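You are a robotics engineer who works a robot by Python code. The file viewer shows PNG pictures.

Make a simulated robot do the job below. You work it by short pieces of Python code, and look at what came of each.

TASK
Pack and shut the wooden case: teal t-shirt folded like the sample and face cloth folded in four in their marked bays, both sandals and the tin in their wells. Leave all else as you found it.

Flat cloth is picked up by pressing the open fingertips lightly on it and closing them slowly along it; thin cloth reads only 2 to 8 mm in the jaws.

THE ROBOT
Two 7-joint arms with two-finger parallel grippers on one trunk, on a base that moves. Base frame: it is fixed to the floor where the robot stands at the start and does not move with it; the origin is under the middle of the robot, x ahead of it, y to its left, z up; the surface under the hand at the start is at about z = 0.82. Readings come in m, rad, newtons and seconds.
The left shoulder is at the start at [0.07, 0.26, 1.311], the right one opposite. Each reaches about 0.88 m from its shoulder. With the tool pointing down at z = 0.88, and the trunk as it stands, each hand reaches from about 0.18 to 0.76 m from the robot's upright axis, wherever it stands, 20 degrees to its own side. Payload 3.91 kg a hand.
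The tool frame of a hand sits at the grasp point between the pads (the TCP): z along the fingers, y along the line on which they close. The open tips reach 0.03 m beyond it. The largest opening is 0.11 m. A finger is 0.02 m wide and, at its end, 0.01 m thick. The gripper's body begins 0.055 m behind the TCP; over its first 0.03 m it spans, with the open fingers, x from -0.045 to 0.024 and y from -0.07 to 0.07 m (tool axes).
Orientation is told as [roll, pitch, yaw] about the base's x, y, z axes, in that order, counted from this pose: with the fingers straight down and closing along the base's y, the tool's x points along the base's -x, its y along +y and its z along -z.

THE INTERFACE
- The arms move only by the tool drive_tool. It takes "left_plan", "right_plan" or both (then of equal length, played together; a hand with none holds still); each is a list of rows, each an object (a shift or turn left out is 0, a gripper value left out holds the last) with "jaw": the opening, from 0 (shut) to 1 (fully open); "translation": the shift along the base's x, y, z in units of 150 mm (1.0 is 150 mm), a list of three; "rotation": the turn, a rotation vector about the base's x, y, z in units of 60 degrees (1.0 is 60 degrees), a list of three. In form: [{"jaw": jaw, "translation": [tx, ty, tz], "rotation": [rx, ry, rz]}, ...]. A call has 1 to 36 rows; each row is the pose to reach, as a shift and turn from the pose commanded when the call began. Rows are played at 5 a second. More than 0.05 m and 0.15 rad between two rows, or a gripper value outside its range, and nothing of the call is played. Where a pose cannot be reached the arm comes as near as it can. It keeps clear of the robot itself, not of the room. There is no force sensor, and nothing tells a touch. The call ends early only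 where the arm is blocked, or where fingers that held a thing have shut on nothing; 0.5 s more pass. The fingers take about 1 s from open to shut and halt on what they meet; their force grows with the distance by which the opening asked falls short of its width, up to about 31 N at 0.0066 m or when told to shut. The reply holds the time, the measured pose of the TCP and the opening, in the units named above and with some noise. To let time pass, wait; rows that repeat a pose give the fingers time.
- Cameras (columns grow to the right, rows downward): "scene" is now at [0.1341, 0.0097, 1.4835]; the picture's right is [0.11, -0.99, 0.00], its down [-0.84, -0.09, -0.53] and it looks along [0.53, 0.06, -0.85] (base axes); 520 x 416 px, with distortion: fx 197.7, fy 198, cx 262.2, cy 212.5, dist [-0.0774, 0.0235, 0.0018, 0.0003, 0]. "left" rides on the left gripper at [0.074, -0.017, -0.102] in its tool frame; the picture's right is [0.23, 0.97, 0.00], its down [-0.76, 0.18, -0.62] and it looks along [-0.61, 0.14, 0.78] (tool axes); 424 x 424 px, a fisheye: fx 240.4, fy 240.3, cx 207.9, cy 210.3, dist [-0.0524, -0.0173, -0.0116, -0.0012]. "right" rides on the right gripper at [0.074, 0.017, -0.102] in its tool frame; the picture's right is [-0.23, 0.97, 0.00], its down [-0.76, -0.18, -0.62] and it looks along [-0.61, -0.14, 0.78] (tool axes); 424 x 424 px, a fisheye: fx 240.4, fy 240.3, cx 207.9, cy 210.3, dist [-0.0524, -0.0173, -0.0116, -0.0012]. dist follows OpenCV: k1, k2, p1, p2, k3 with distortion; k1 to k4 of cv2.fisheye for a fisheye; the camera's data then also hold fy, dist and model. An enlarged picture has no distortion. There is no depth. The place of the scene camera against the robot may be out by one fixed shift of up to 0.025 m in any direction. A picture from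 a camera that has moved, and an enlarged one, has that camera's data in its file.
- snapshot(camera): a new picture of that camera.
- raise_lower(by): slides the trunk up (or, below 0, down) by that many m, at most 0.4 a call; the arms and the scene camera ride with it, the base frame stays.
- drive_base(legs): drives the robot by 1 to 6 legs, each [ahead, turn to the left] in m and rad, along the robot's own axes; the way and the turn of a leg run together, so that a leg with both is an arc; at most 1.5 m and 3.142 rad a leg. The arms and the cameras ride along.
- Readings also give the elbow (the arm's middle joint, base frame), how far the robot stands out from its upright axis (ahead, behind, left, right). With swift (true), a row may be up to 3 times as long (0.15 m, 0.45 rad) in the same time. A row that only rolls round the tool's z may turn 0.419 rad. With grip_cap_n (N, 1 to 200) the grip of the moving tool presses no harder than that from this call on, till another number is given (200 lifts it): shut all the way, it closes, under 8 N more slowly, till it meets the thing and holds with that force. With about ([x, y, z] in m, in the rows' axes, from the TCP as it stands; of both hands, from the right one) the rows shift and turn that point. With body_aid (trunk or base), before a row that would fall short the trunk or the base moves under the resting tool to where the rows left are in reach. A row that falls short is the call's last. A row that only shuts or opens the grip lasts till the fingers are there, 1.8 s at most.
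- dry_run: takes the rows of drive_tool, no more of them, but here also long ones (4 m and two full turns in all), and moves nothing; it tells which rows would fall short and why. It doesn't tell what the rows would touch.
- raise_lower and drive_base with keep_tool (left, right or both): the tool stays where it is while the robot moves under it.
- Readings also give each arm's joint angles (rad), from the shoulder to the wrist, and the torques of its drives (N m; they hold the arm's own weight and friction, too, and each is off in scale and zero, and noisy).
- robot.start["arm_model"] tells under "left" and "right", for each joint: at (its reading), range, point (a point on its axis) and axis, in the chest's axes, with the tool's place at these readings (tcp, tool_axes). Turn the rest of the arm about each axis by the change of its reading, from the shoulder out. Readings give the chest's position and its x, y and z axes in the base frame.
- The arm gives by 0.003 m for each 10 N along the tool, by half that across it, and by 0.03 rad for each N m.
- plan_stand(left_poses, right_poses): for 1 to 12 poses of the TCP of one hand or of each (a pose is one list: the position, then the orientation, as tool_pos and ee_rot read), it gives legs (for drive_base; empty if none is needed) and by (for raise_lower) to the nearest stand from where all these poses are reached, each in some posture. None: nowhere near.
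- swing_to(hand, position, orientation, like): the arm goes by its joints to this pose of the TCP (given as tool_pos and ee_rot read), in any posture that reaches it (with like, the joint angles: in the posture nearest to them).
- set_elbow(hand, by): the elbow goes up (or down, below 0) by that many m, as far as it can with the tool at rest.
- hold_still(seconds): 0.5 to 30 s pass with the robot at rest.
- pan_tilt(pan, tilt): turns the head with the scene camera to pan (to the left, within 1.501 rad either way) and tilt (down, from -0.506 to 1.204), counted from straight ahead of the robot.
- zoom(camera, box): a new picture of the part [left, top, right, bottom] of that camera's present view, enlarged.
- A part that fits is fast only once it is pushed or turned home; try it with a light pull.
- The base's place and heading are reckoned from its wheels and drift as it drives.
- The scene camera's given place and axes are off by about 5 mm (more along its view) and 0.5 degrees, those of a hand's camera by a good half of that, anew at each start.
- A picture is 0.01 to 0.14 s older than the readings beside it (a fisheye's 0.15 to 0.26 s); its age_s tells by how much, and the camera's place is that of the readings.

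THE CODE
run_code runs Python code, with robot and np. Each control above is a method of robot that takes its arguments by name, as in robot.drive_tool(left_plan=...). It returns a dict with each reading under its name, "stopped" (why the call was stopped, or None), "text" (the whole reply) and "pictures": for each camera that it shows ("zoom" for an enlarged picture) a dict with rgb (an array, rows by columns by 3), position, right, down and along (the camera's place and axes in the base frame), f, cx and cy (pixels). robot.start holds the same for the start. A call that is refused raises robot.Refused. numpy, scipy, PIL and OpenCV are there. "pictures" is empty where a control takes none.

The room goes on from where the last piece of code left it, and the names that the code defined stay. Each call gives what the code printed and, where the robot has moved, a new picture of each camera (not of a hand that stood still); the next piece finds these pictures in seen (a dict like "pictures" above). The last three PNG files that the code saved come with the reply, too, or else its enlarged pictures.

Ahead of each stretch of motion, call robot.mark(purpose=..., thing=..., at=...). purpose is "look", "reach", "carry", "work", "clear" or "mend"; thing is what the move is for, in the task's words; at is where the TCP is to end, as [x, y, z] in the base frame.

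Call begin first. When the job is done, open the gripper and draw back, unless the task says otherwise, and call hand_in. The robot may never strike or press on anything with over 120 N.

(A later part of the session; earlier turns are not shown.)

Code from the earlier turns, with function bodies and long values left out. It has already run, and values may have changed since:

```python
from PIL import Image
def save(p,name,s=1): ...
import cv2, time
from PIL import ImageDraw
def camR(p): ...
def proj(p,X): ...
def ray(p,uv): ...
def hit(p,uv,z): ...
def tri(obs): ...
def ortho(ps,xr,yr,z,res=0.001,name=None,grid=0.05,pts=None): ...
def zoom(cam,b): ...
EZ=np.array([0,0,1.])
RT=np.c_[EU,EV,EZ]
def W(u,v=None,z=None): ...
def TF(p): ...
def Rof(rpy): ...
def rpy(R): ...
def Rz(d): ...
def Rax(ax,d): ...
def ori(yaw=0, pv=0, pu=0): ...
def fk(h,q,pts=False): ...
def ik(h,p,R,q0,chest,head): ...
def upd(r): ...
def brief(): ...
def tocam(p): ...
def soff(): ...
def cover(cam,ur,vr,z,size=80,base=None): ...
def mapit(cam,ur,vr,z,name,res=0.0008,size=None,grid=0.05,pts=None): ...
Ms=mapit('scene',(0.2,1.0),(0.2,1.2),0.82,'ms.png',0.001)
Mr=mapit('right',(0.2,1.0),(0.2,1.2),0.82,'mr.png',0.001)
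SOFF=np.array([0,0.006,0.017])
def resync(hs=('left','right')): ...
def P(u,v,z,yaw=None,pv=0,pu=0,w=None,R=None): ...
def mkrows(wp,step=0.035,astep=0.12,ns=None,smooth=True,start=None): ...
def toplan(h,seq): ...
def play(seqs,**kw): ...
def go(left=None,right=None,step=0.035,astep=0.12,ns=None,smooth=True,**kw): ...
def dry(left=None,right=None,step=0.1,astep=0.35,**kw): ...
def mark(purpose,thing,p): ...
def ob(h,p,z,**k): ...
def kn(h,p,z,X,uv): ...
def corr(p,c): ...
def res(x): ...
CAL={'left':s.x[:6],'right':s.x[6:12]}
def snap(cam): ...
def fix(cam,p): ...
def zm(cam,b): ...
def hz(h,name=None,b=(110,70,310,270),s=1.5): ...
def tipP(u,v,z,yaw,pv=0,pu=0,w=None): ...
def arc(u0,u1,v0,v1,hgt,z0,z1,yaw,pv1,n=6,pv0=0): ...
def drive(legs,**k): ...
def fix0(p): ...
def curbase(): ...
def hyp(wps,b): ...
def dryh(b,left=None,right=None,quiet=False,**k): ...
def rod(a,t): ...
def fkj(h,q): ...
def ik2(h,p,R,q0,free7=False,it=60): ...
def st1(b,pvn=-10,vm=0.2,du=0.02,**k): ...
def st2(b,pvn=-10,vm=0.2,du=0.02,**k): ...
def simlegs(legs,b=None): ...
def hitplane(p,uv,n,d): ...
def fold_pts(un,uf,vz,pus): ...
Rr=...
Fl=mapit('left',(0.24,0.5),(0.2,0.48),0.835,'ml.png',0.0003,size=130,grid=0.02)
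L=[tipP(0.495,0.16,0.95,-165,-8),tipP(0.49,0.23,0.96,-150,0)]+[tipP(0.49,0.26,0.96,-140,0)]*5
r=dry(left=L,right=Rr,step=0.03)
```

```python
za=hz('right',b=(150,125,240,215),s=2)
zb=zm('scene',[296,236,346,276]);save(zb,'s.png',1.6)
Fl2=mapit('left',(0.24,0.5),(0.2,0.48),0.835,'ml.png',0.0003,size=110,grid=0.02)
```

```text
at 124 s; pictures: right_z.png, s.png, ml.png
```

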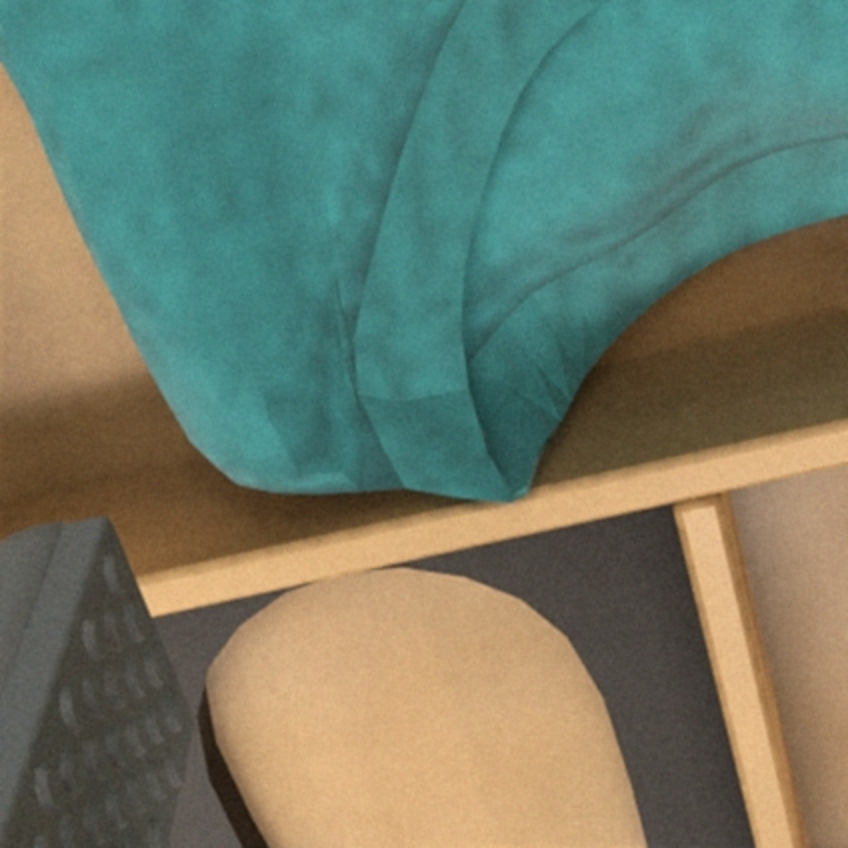

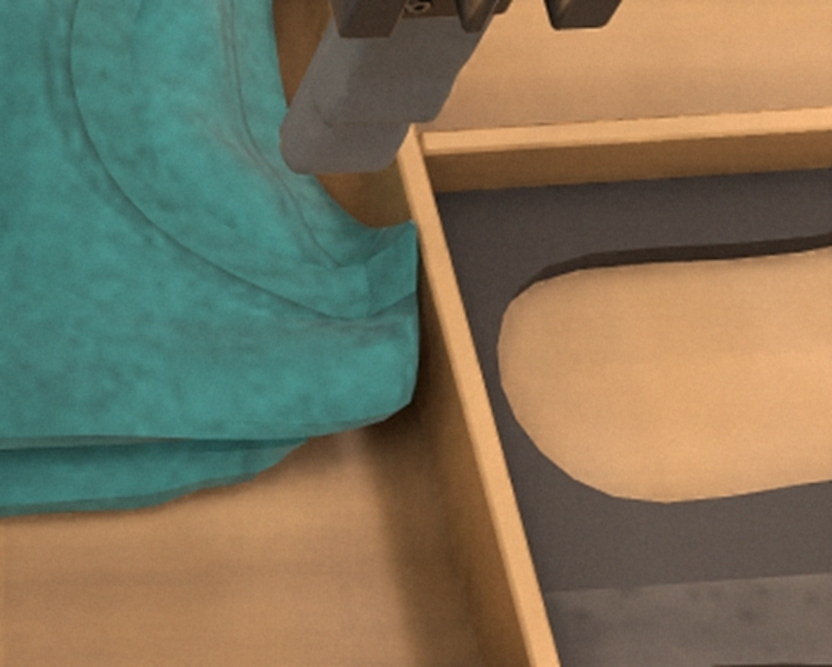

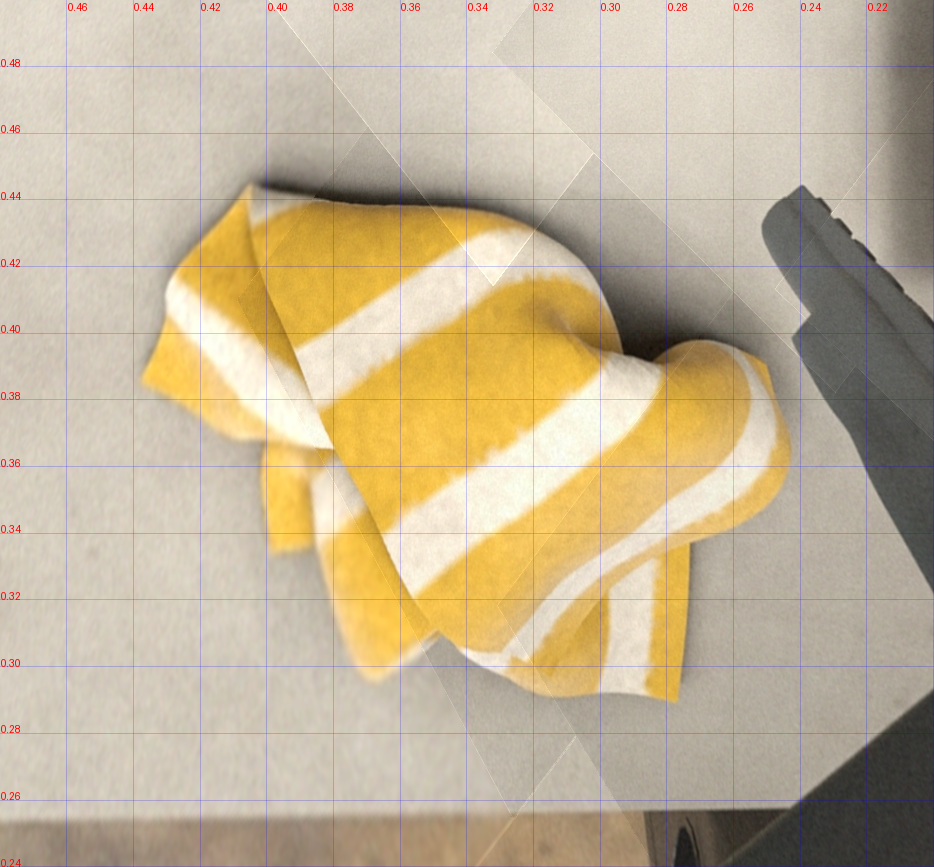

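```python
def o2(p,u,v,z): return (p,proj(p,[u,v,z])[0])
Msf=dict(Ms[0]);Msf['position']=Msf['position']+SOFF
Mr0=corr(Mr[0],CAL['right'])
def via(p_raw,p_fix,u,v,z): return (p_fix,proj(p_raw,[u,v,z])[0])
for n,s,r_ in [('A',(0.385,0.437),(0.393,0.439)),('B',(0.331,0.399),(0.337,0.399)),('C',(0.286,0.270),(0.290,0.267)),('D',(0.318,0.307),(0.312,0.293)),('top',(0.449,0.395),(0.456,0.395))]:
    print(n,tri([via(Ms[0],Msf,*s,0.82),via(Mr[0],Mr0,*r_,0.82)]))
for n,a,b in [('A',(0.384,0.4235),(0.385,0.4375)),('D',(0.298,0.335),(0.298,0.316))]:
    print(n,tri([o2(Fl[0],*a,0.835),o2(Fl2[0],*b,0.835)]))
ps=[dict(p) for p in Ms]
for p in ps: p['position']=p['position']+SOFF
ortho(ps,(0.24,0.5),(0.2,0.48),0.835,0.0003,'f1.png',0.02)
ortho([corr(p,CAL['right']) for p in Mr],(0.24,0.5),(0.2,0.48),0.835,0.0003,'f2.png',0.02);
```

```text
A (array([0.3877, 0.442 , 0.8258]), [0.0018356980266340573, 0.0018356980266341725])
B (array([0.3327, 0.4034, 0.827 ]), [0.0014288235999989568, 0.0014288235999990848])
C (array([0.287 , 0.2721, 0.8257]), [0.0017445072919559854, 0.0017445072919559101])
D (array([0.3141, 0.3193, 0.8493]), [0.0012972652077911265, 0.001297265207791165])
top (array([0.45  , 0.4008, 0.8294]), [0.0027369099065445105, 0.0027369099065445374])
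A (array([0.3754, 0.4443, 0.8201]), [0.0007601342510897964, 0.0007601342510898363])
D (array([0.315 , 0.3165, 0.8527]), [0.00044490978822337503, 0.00044490978822332554])
at 124 s; pictures: f1.png, f2.png
```

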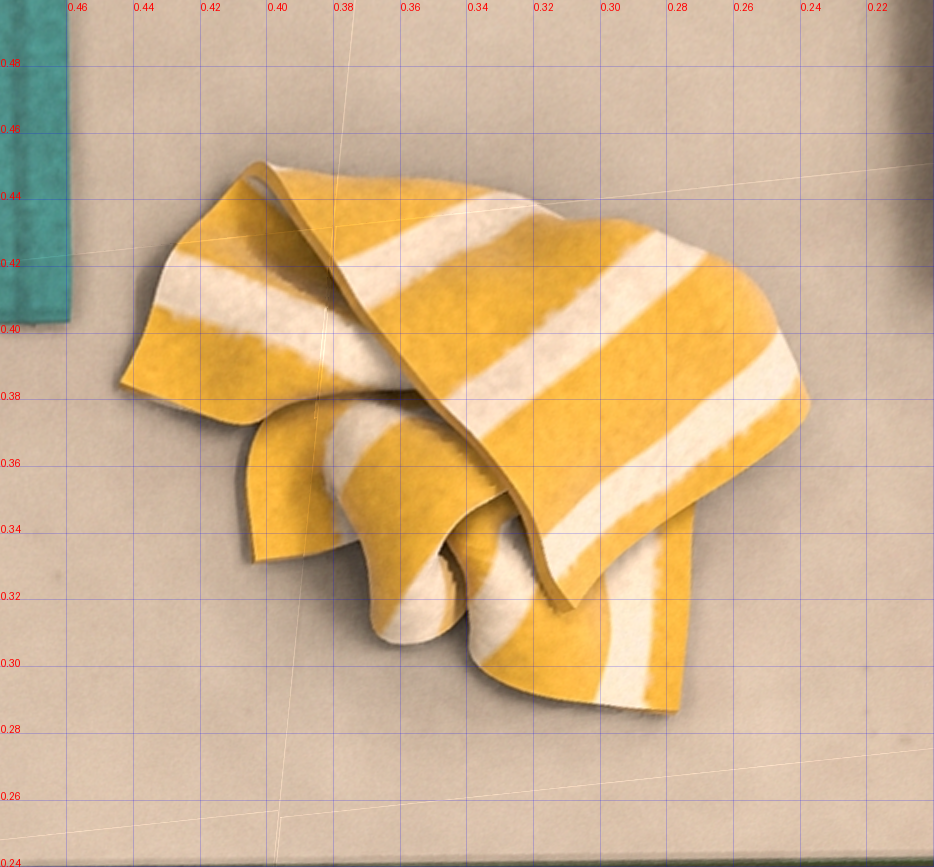

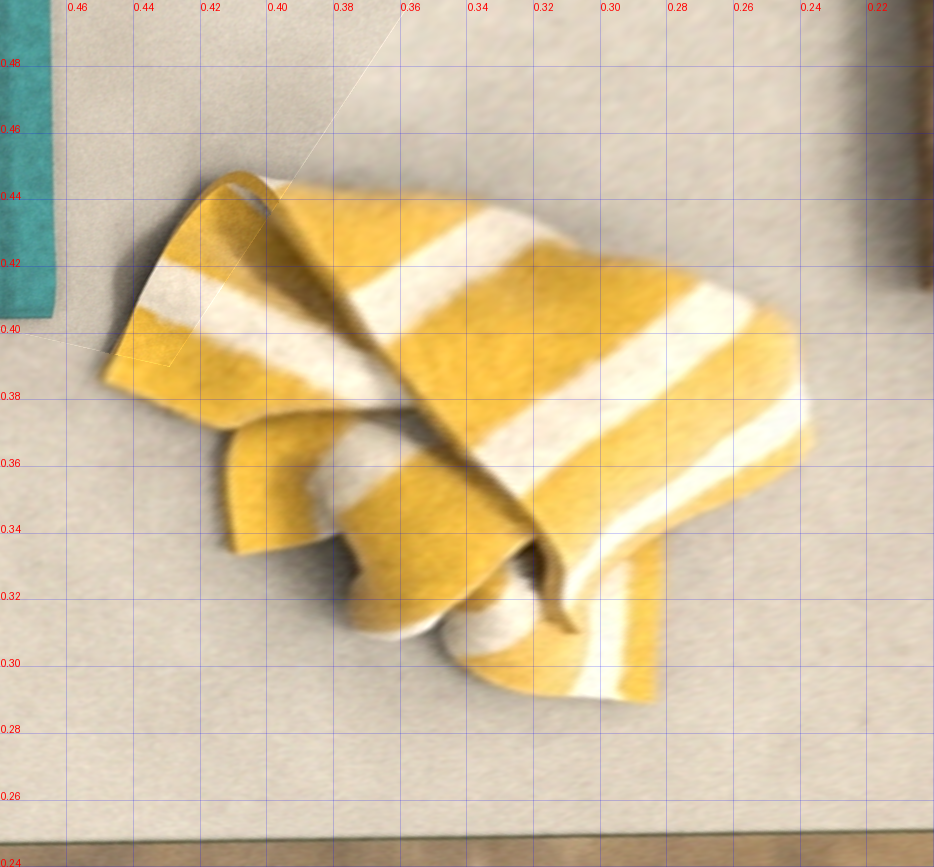

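```python
legs=[[-0.14,np.radians(43)]];bg=simlegs(legs)[-1];print(bg)
Lw=[tipP(0.352,0.392,0.925,-90,0,-8,w=0.034)];Rw=[tipP(0.308,0.283,0.925,-90,0,14,w=0.034)]
ok=dryh(bg,Lw+[tipP(0.352,0.392,0.822,-90,0,-8)],Rw+[tipP(0.308,0.283,0.822,-90,0,14)])
if ok:
    mark('reach','face cloth corners',[0.33,0.34,0.955])
    drive(legs)
    r=dry(left=Lw,right=Rw,step=0.03)
    if 'every row' in r['text']: go(left=Lw,right=Rw)
    brief()
    Fl=mapit('left',(0.24,0.5),(0.2,0.48),0.824,'ml.png',0.0004,size=130,grid=0.02)
    Fr=mapit('right',(0.24,0.5),(0.2,0.48),0.824,'mr.png',0.0004,size=130,grid=0.02)
```

```text
(np.float64(0.026), np.float64(0.099), np.float64(34.3))
(np.float64(0.026), np.float64(0.099), np.float64(34.3)) 5 rows: every row is in reach
7 rows: every row is in reach
left err mm [ 0.1 -0.3 -0.2] deg [-0.19  0.   -0.11]
right err mm [ 1.8 -0.  -0.2] deg [-0.02 -0.    0.12]
left uvz [0.3521 0.3959 0.9545] rpy [  0.   -8.2 -90.1] w 0.0327 q [1.709, 0.14, -2.147, 1.854, -0.874, 0.054, 1.068] tq [21.35, 1.44, 6.31, 0.52, 0.41, 0.03, 0.1]
right uvz [0.3098 0.2757 0.9539] rpy [  0.   14.  -89.9] w 0.0336 q [1.566, 0.005, -1.995, 2.232, -1.136, -0.489, -0.393] tq [24.02, 0.68, 7.78, 0.59, 0.53, -0.12, 0.01]
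base uv [0.0236 0.1018] head 34.62 chest z 1.3103 t 129.6 stopped None
at 130 s; pictures: scene, right, left, ml.png, mr.png
```

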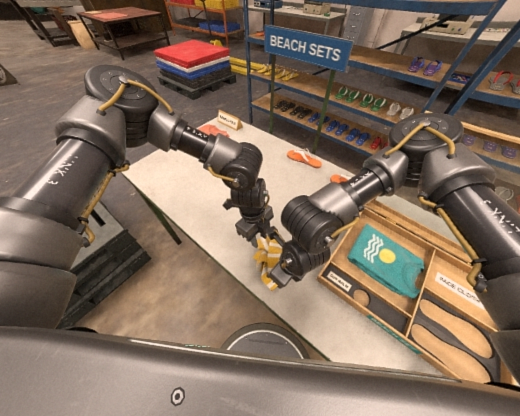

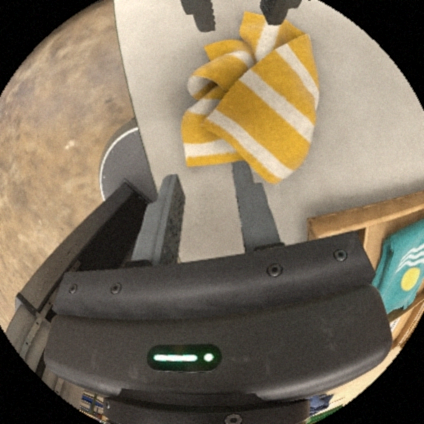

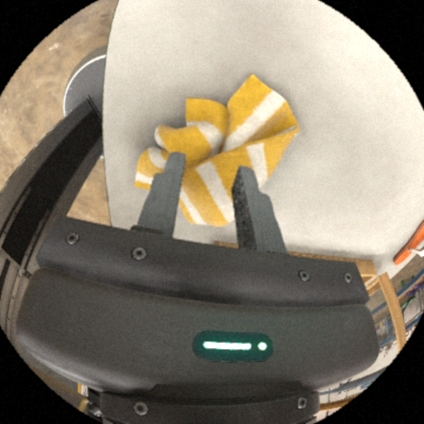

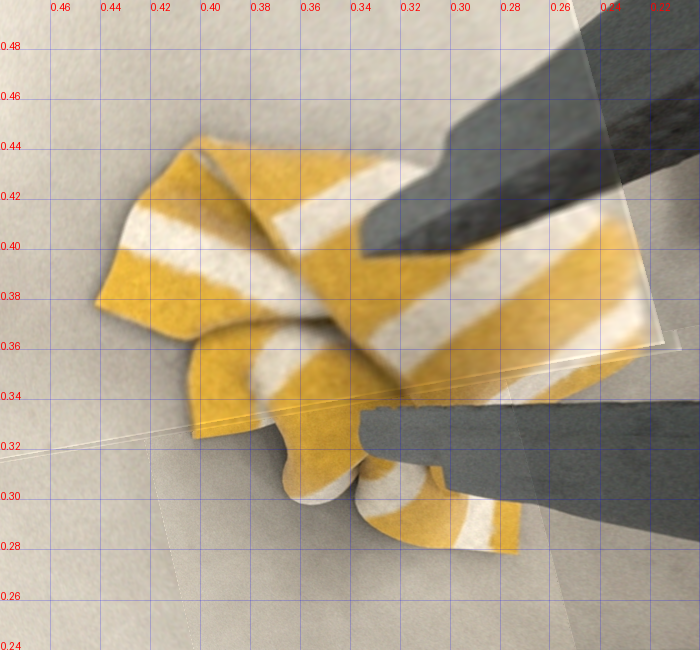

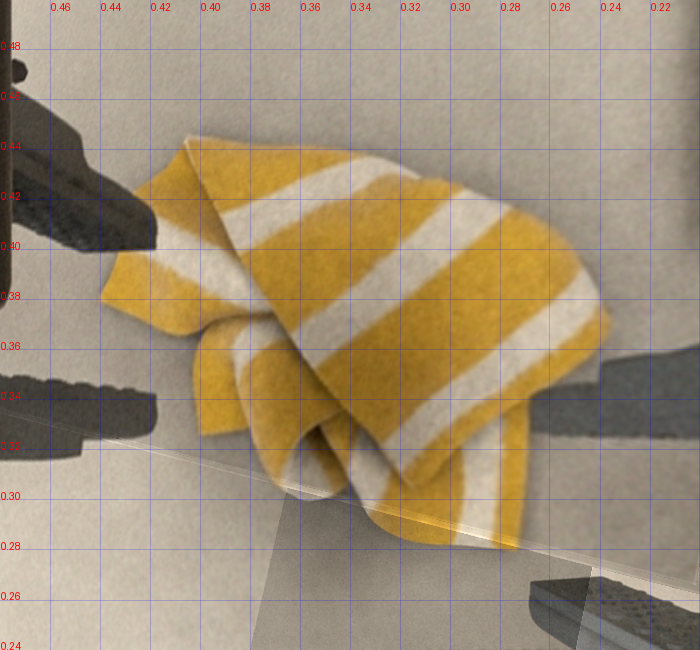

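```python
Lg=[tipP(0.344,0.392,0.85,-90,0,-8,w=0.028),tipP(0.344,0.392,0.8203,-90,0,-8)];Rg=[tipP(0.300,0.287,0.85,-90,0,14,w=0.030),tipP(0.300,0.287,0.8212,-90,0,14)]
r=dry(left=Lg,right=Rg,step=0.02)
if 'every row' in r['text']:
    mark('reach','face cloth corners',Rg[-1])
    go(left=Lg,right=Rg,ns=[3,4]);brief()
    hz('left');hz('right');
```

```text
6 rows: every row is in reach
left err mm [ 0.8 -0.1  3.7] deg [-0.08 -0.11 -0.09]
right err mm [ 0.5 -0.   3. ] deg [ 0.21 -0.28  0.11]
left uvz [0.3448 0.3961 0.8537] rpy [  0.1  -8.1 -90.1] w 0.027 q [1.452, 0.136, -2.162, 1.667, -0.86, -0.086, 0.895] tq [18.04, 0.42, 3.67, 1.18, 0.11, -0.05, 0.12]
right uvz [0.3005 0.2797 0.8533] rpy [  0.3  14.2 -89.8] w 0.0295 q [1.323, 0.009, -2.122, 1.993, -0.988, -0.651, -0.672] tq [20.29, -1.76, 4.74, 1.69, 0.11, 0.21, 0.1]
base uv [0.0236 0.1018] head 34.62 chest z 1.313 t 131.6 stopped None
at 132 s; pictures: scene, right, left, left_z.png, right_z.png
```

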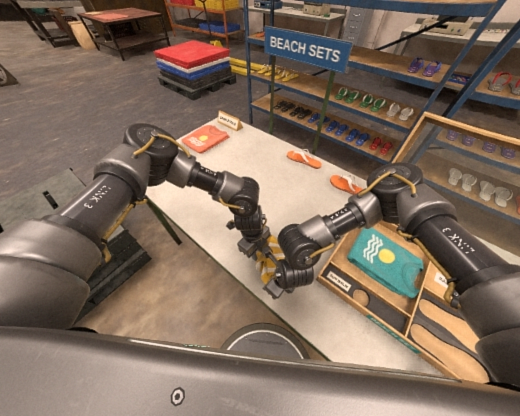

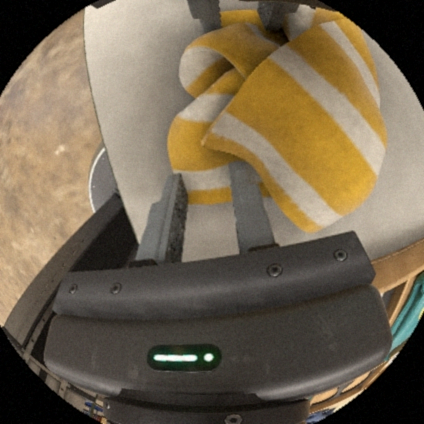

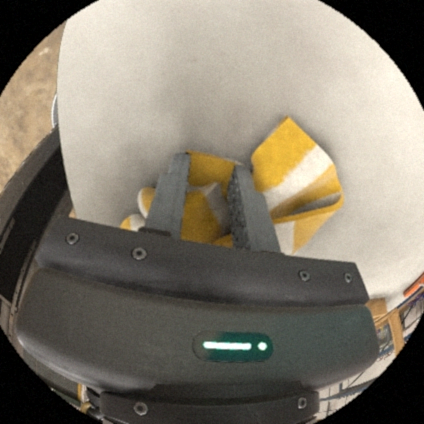

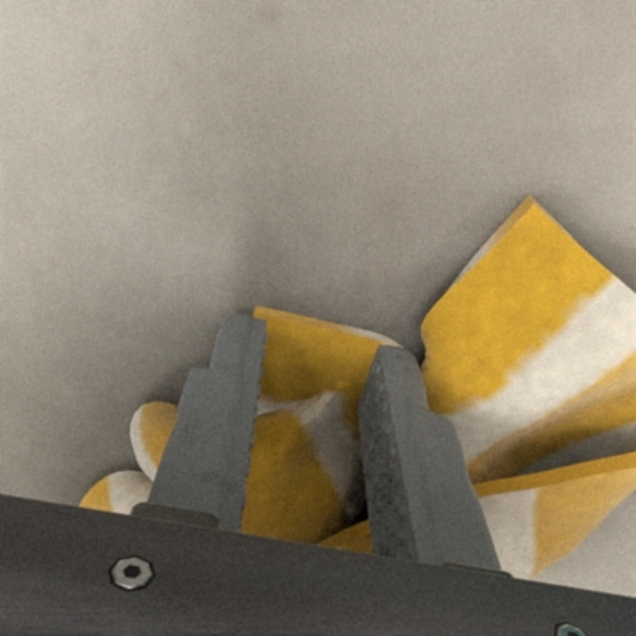

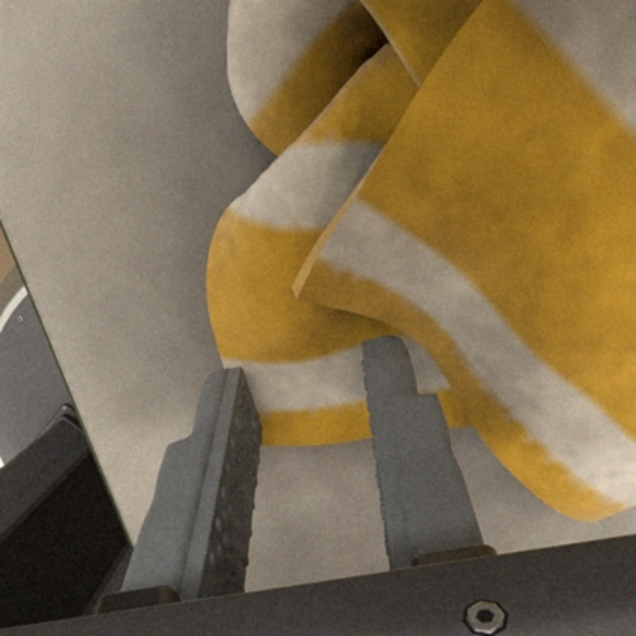

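```python
mark('work','face cloth: pinch two corners',[0.312,0.28,0.85])
go(left=[tipP(0.355,0.392,0.8212,-90,0,-8,w=0)]*2,right=[tipP(0.312,0.287,0.8218,-90,0,14,w=0)]*2,ns=[7,1],smooth=False);brief()
hz('left');hz('right');
```

```text
left err mm [-0.4 -0.3  2.8] deg [ 0.09  0.11 -0.13]
right err mm [-0.4  0.2  2.6] deg [ 0.21 -0.   -0.17]
left uvz [0.3546 0.3959 0.8537] rpy [ -0.1  -7.9 -90.1] w 0.003 q [1.452, 0.117, -2.157, 1.627, -0.871, -0.061, 0.887] tq [19.07, 0.28, 4.76, 0.11, 0.52, -0.2, 0.06]
right uvz [0.3116 0.28   0.8535] rpy [  0.   14.2 -90.2] w 0.0044 q [1.328, 0.04, -2.119, 1.986, -0.967, -0.637, -0.71] tq [21.97, 0.2, 5.09, 1.4, -0.25, -0.13, -0.01]
base uv [0.0236 0.1018] head 34.62 chest z 1.3128 t 133.4 stopped None
at 133 s; pictures: scene, right, left, left_z.png, right_z.png
```

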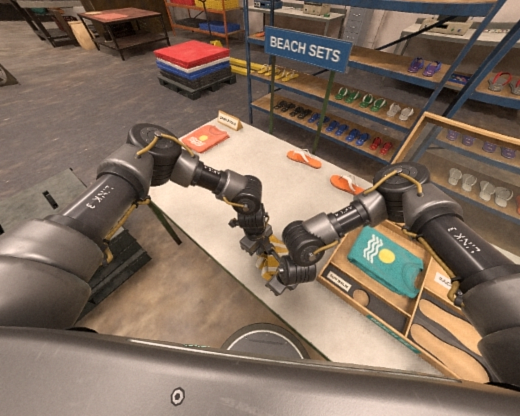

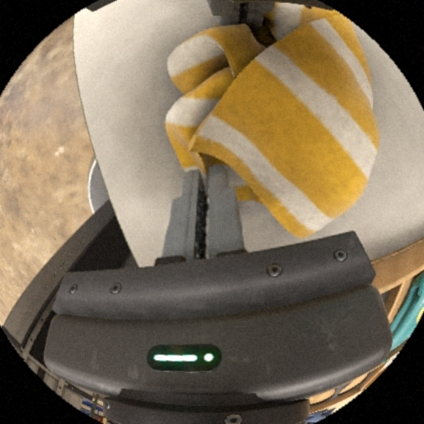

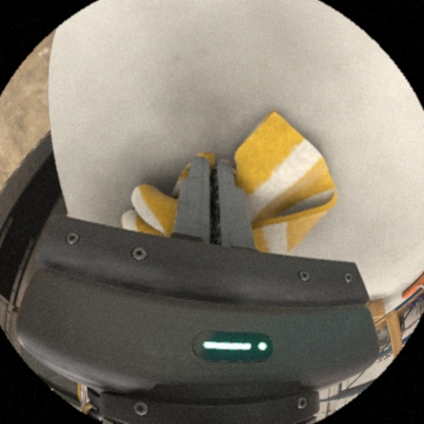

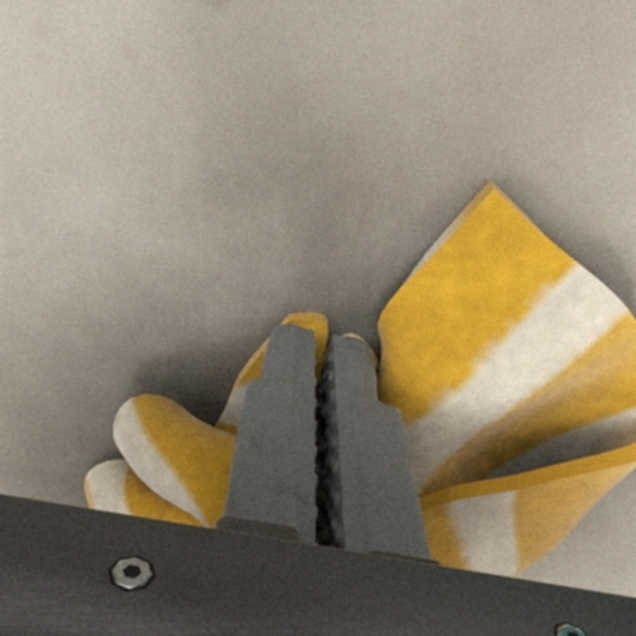

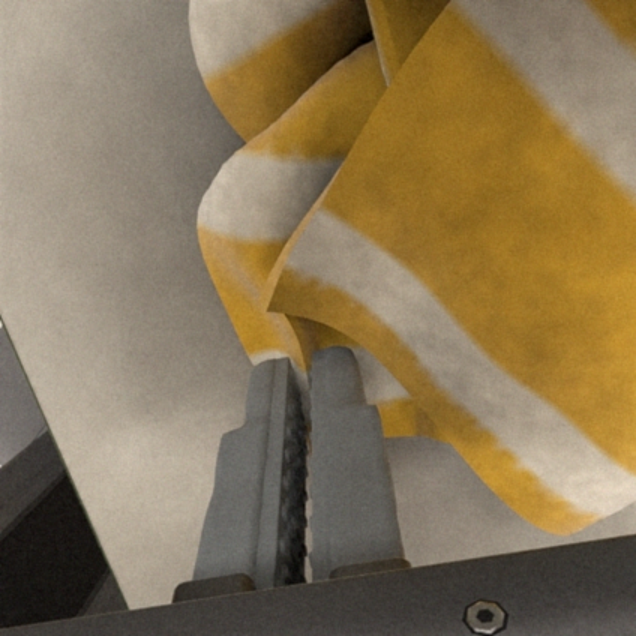

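```python
WB=curbase();print(WB)
EX=np.array([np.cos(np.radians(WB[2])),np.sin(np.radians(WB[2])),0]);EY=np.array([-EX[1],EX[0],0]);O=np.array([WB[0],WB[1],0])
def RF(x,y,z): return O+x*EX+y*EY+z*EZ
def toRF(p): d=np.asarray(p)-O;return np.stack([d@EX,d@EY,d@EZ],-1)
def tipR(x,y,z,yaw,pv=0,pu=0,w=None):
    R=Rz(WB[2])@ori(yaw,pv,pu);R=RT@Rz(WB[2])@RT.T@ori(yaw,pv,pu);d=TF(R[:,2]);return (RF(x,y,z)-0.03*d,R,None if w is None else w/0.11)
def pcam(p):
    q=dict(p);q['position']=toRF(p['position'])
    for k in('right','down','along'): q[k]=np.array([p[k]@EX,p[k]@EY,p[k][2]])
    return q
def mapR(cam,xr,yr,z,name,res=0.0005,size=None,grid=0.02,pts=None):
    c=np.array([RF(x,y,0) for x in xr for y in yr])
    ps=[pcam(p) for p in cover(cam,(c[:,0].min(),c[:,0].max()),(c[:,1].min(),c[:,1].max()),z,size or (75 if cam=='scene' else 150))]
    ortho(ps,xr,yr,z,res,name,grid,pts);return ps
print(toRF([0.355,0.392,0]),toRF([0.312,0.287,0]))
L=[tipP(0.335,0.41,0.855,-88,0,-8),tipR(0.41,0.105,0.97,-105,0,-8),tipR(0.44,0.13,1.07,-90,0,-8),tipR(0.45,0.13,1.12,-90,0,-8)]
Rr=[tipP(0.292,0.268,0.855,-88,0,14),tipR(0.345,-0.062,0.97,-105,0,12),tipR(0.435,-0.07,1.07,-90,0,8),tipR(0.45,-0.07,1.12,-90,0,8)]
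r=dry(left=L,right=Rr,step=0.03)
mark('work','face cloth: spread it out',Rr[-1])
if 'every row' in r['text']: go(left=L,right=Rr,step=0.028,ns=[3,0,0,3]);brief()
za=zm('scene',[170,170,370,330]);save(za,'s.png',2)
hz('left',b=(90,20,350,280),s=1.5);hz('right',b=(90,20,350,280),s=1.5);
```

```text
(np.float64(0.021808704211065094), np.float64(0.09824703771938506), np.float64(34.48657983314416))
[0.441  0.0535 0.    ] [ 0.3461 -0.0087  0.    ]
14 rows: every row is in reach
left err mm [ 0.3  0.2 -0.1] deg [-0.02 -0.01  0.12]
right err mm [ 1.6  0.2 -0.4] deg [ 0.16 -0.1  -0.19]
left uvz [0.3171 0.4638 1.1496] rpy [  0.   -8.  -55.4] w 0.0029 q [2.056, 0.449, -1.892, 2.103, -1.115, 0.311, 1.684] tq [18.84, 0.03, 6.47, -2.12, 0.32, -0.08, 0.08]
right uvz [0.4363 0.2921 1.1493] rpy [  0.2   8.1 -55.7] w 0.004 q [2.004, 0.302, -1.808, 2.021, -1.152, 0.298, -1.379] tq [27.01, 0.35, 9.28, -2.93, 0.57, -0.11, 0.02]
base uv [0.0236 0.1018] head 34.62 chest z 1.3112 t 137.2 stopped None
at 138 s; pictures: scene, right, left, s.png, left_z.png, right_z.png
```

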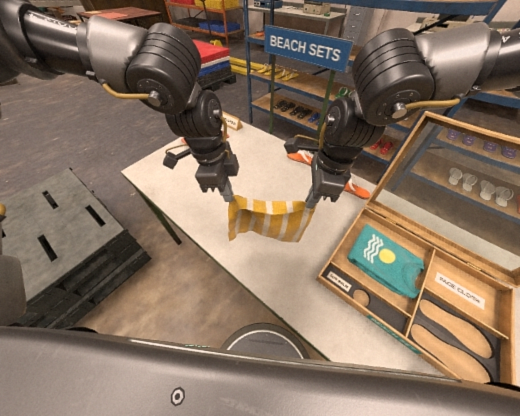

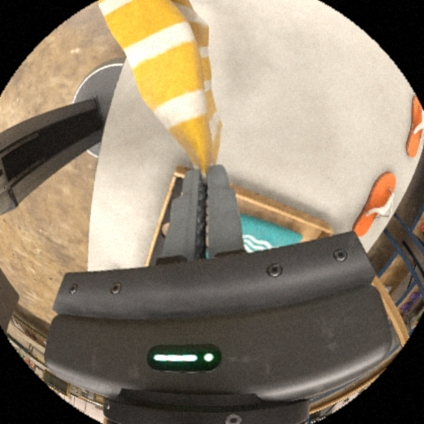

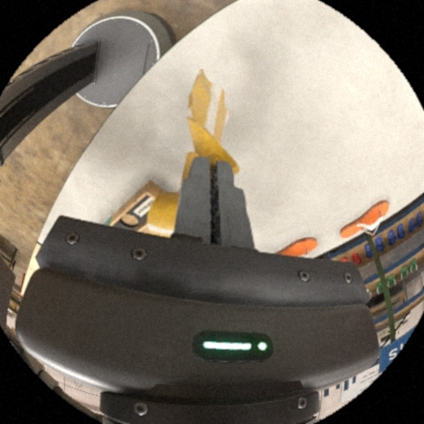

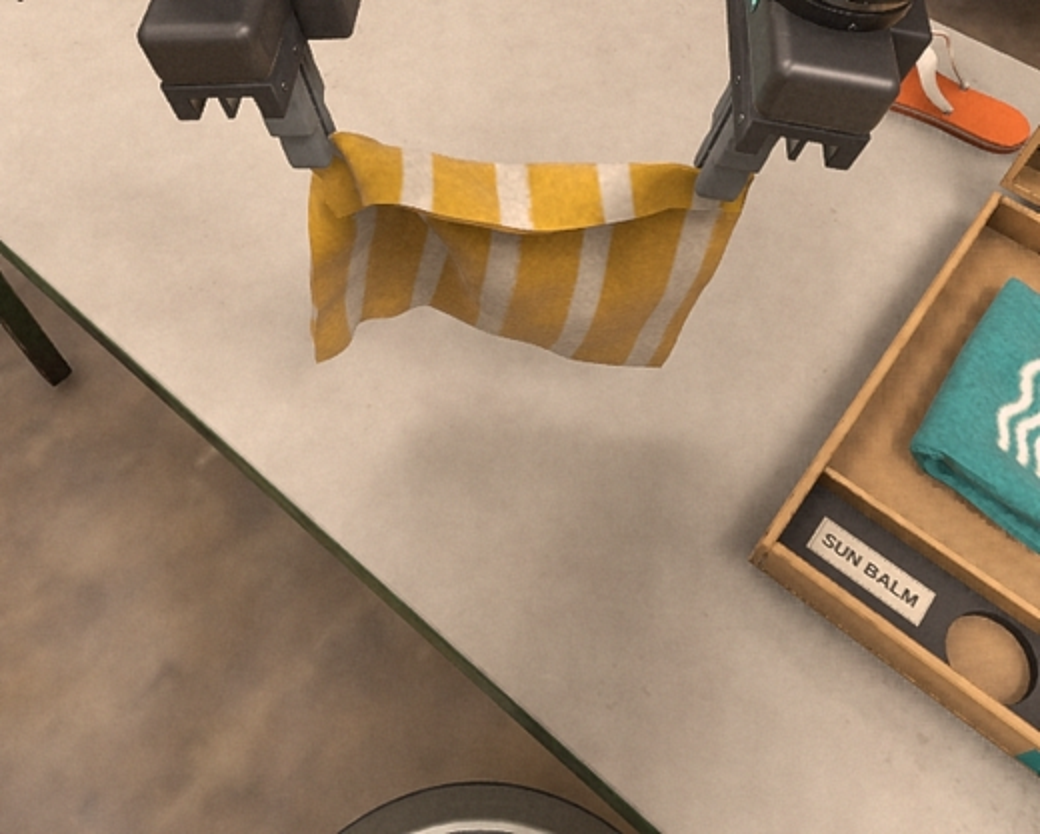

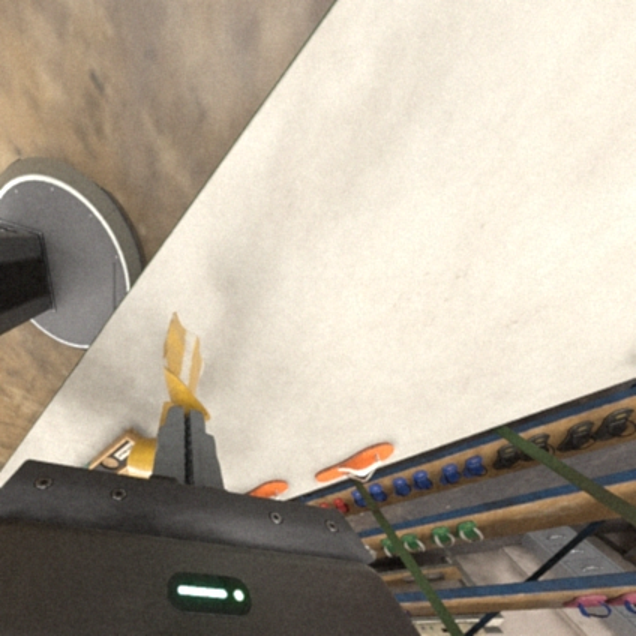

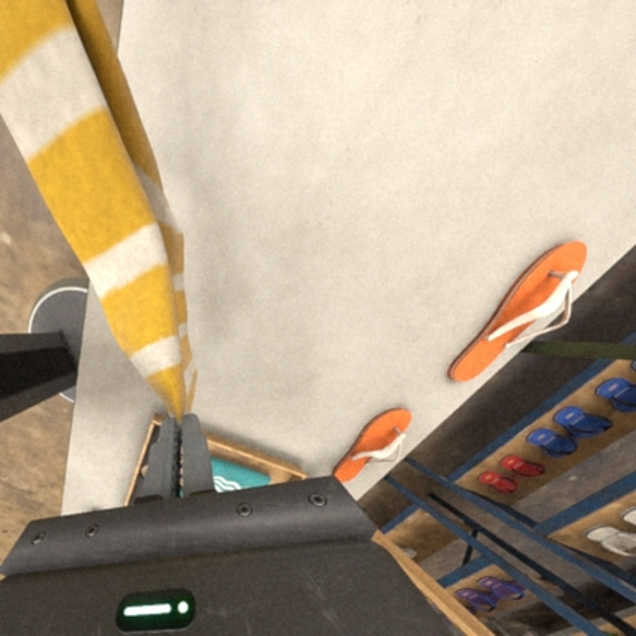

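```python
zs=pcam(zm('scene',[218,185,328,255]));save(zs,'s.png',2)
def vortho(p,x,yr,zr,res,name):
    ys=np.arange(yr[1],yr[0],-res);zz=np.arange(zr[1],zr[0],-res);Yg,Zg=np.meshgrid(ys,zz)
    uv=proj(p,np.c_[np.full(Yg.size,x),Yg.ravel(),Zg.ravel()]).astype(np.float32)
    im=Image.fromarray(cv2.remap(np.ascontiguousarray(p['rgb']),uv[:,0].reshape(Yg.shape),uv[:,1].reshape(Yg.shape),cv2.INTER_CUBIC));d=ImageDraw.Draw(im,'RGBA')
    for y in np.arange(np.ceil(yr[0]/.02)*.02,yr[1],.02): u=(yr[1]-y)/res;d.line([u,0,u,im.height],fill=(0,0,255,50));d.text((u+1,1),'%.2f'%y,fill=(255,0,0,255))
    for z in np.arange(np.ceil(zr[0]/.02)*.02,zr[1],.02): v=(zr[1]-z)/res;d.line([0,v,im.width,v],fill=(0,0,255,50));d.text((1,v-10),'%.2f'%z,fill=(255,0,0,255))
    im.save(name)
vortho(zs,0.45,(-0.14,0.2),(0.82,1.17),0.0005,'v.png')
zl=pcam(hz('left',b=(160,55,260,185),s=1.5))
print(zs['position'],zl['position'])
```

```text
[0.1406 0.0147 1.5059] [0.432  0.2216 1.2408]
at 140 s; pictures: s.png, v.png, left_z.png
```

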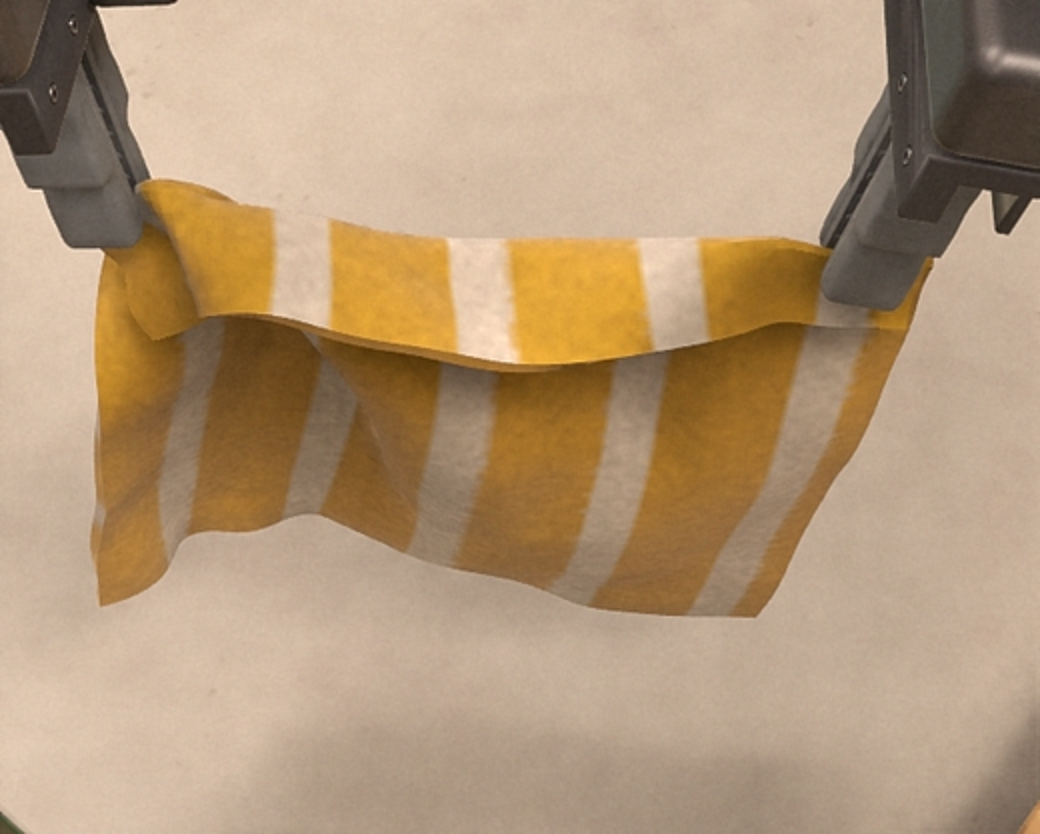

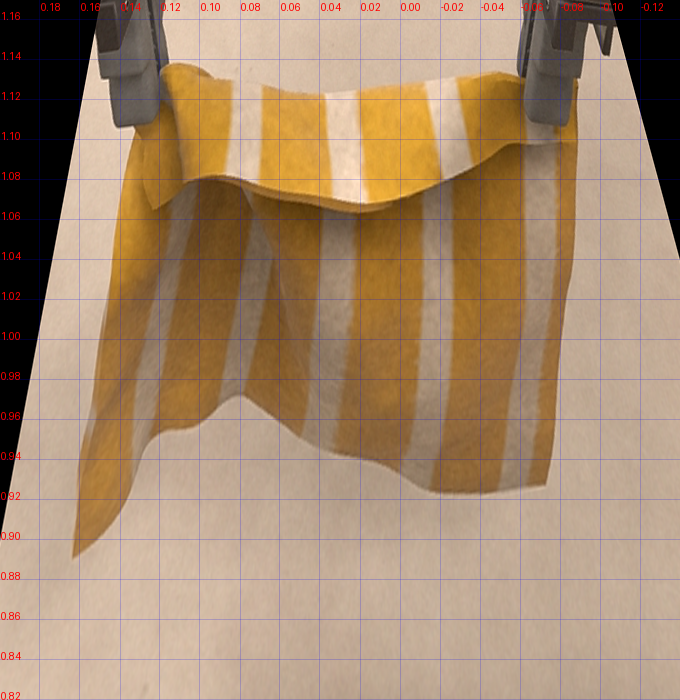

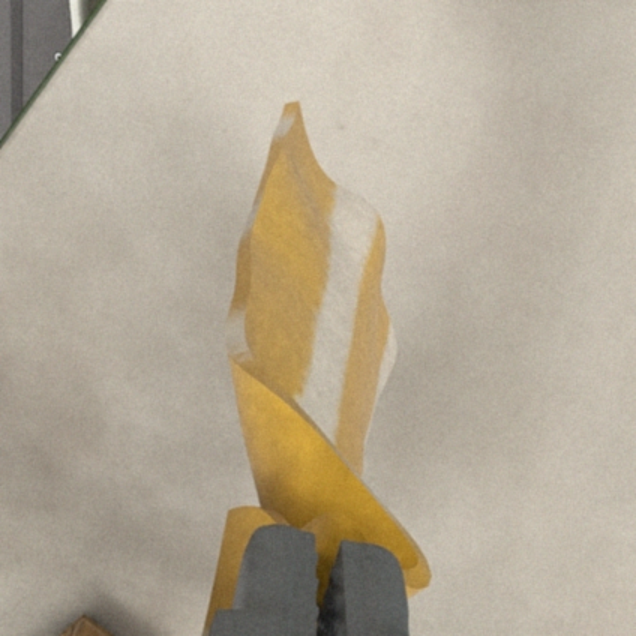

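```python
xz=[(0.44,1.07),(0.455,1.035),(0.53,0.972),(0.62,0.905)]
L=[tipR(x,0.138,z,-90,0,-8) for x,z in xz];Rr=[tipR(x,-0.078,z,-90,0,8) for x,z in xz]
r=dry(left=L,right=Rr,step=0.03)
mark('work','face cloth: lay it down and fold in half',Rr[-1])
if 'every row' in r['text']: go(left=L,right=Rr,step=0.02,ns=[3,0,0,0]);brief()
Ws=mapR('scene',(0.4,0.72),(-0.16,0.22),0.823,'ms.png')
Wl=mapR('left',(0.4,0.72),(-0.16,0.22),0.823,'ml.png')
```

```text
12 rows: every row is in reach
left err mm [ 1.3  0.8 -0.2] deg [-0.02 -0.01  0.12]
right err mm [ 0.9  0.3 -0.3] deg [ 0.16 -0.1  -0.19]
left uvz [0.4537 0.5672 0.9345] rpy [  0.   -8.  -55.4] w 0.0027 q [1.599, 0.197, -2.157, 1.169, -0.909, 0.311, 1.068] tq [25.32, 0.78, 5.13, -1.93, 0.19, 0.09, 0.13]
right uvz [0.5803 0.3819 0.9344] rpy [  0.2   8.1 -55.7] w 0.004 q [1.574, 0.072, -2.126, 1.084, -0.939, 0.314, -2.025] tq [35.31, 0.92, 7.16, -2.81, 0.33, -0.05, -0.04]
base uv [0.0236 0.1018] head 34.62 chest z 1.3117 t 144.2 stopped None
at 144 s; pictures: scene, right, left, ms.png, ml.png
```

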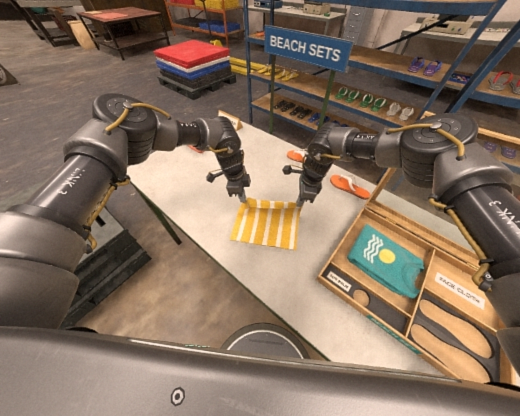

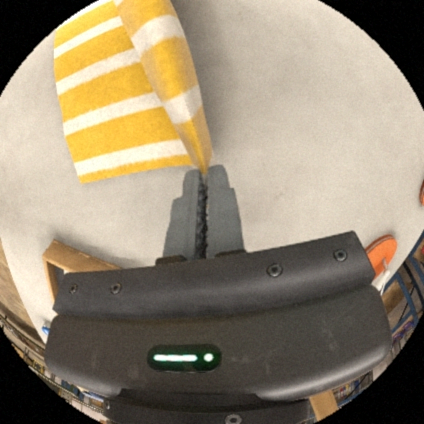

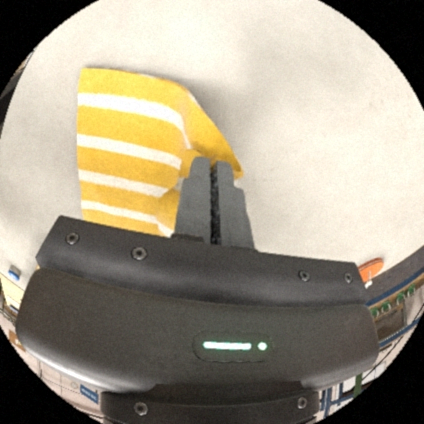

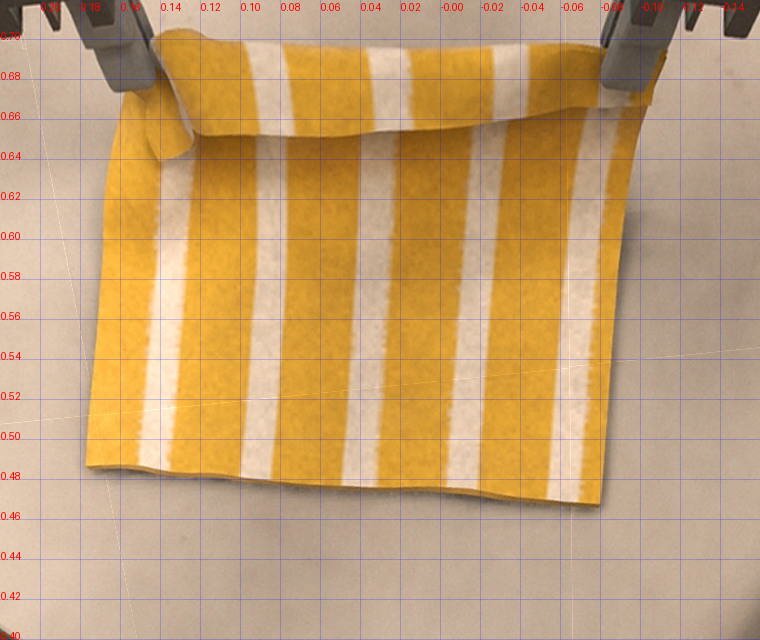

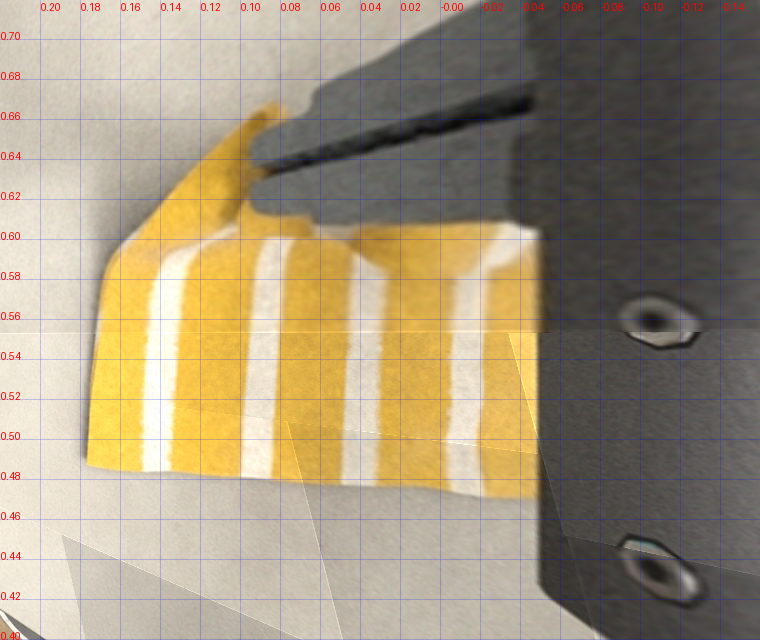

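```python
seq=[(0.075,0.905,0.4),(0.035,0.885,0.8),(0.006,0.85,1),(0.0,0.8248,1)]
L=[tipR(0.516+dx,0.138+(0.162-0.138)*f,z,-94,0,-6) for dx,z,f in seq];Rr=[tipR(0.502+dx,-0.078+(0.014)*f,z,-94,0,6) for dx,z,f in seq]
r=dry(left=L,right=Rr,step=0.03)
mark('work','face cloth: fold in half',Rr[-1])
if 'every row' in r['text']: go(left=L,right=Rr,step=0.018,ns=[0,0,0,3]);brief()
Ws=mapR('scene',(0.4,0.72),(-0.16,0.22),0.826,'ms.png')
hz('left',b=(130,70,290,230));hz('right',b=(130,70,290,230));
```

```text
7 rows: every row is in reach
left err mm [ 1.7 -0.2  3.1] deg [-0.29 -0.35  0.32]
right err mm [1.  0.5 1.9] deg [ 0.18 -0.25 -0.01]
left uvz [0.3553 0.5264 0.8577] rpy [  0.6  -6.4 -59.2] w 0.0027 q [1.466, 0.353, -2.136, 1.545, -0.862, -0.045, 1.126] tq [18.59, 1.45, 3.55, 0.7, -0.29, 0.13, 0.14]
right uvz [0.4746 0.3276 0.8565] rpy [ -0.1   6.  -59.5] w 0.004 q [1.449, 0.129, -2.119, 1.48, -0.895, -0.054, -1.714] tq [27.17, 0.37, 5.9, -0.23, -0.28, 0.11, 0.05]
base uv [0.0236 0.1018] head 34.62 chest z 1.3111 t 147.1 stopped None
at 147 s; pictures: scene, right, left, ms.png, left_z.png, right_z.png
```

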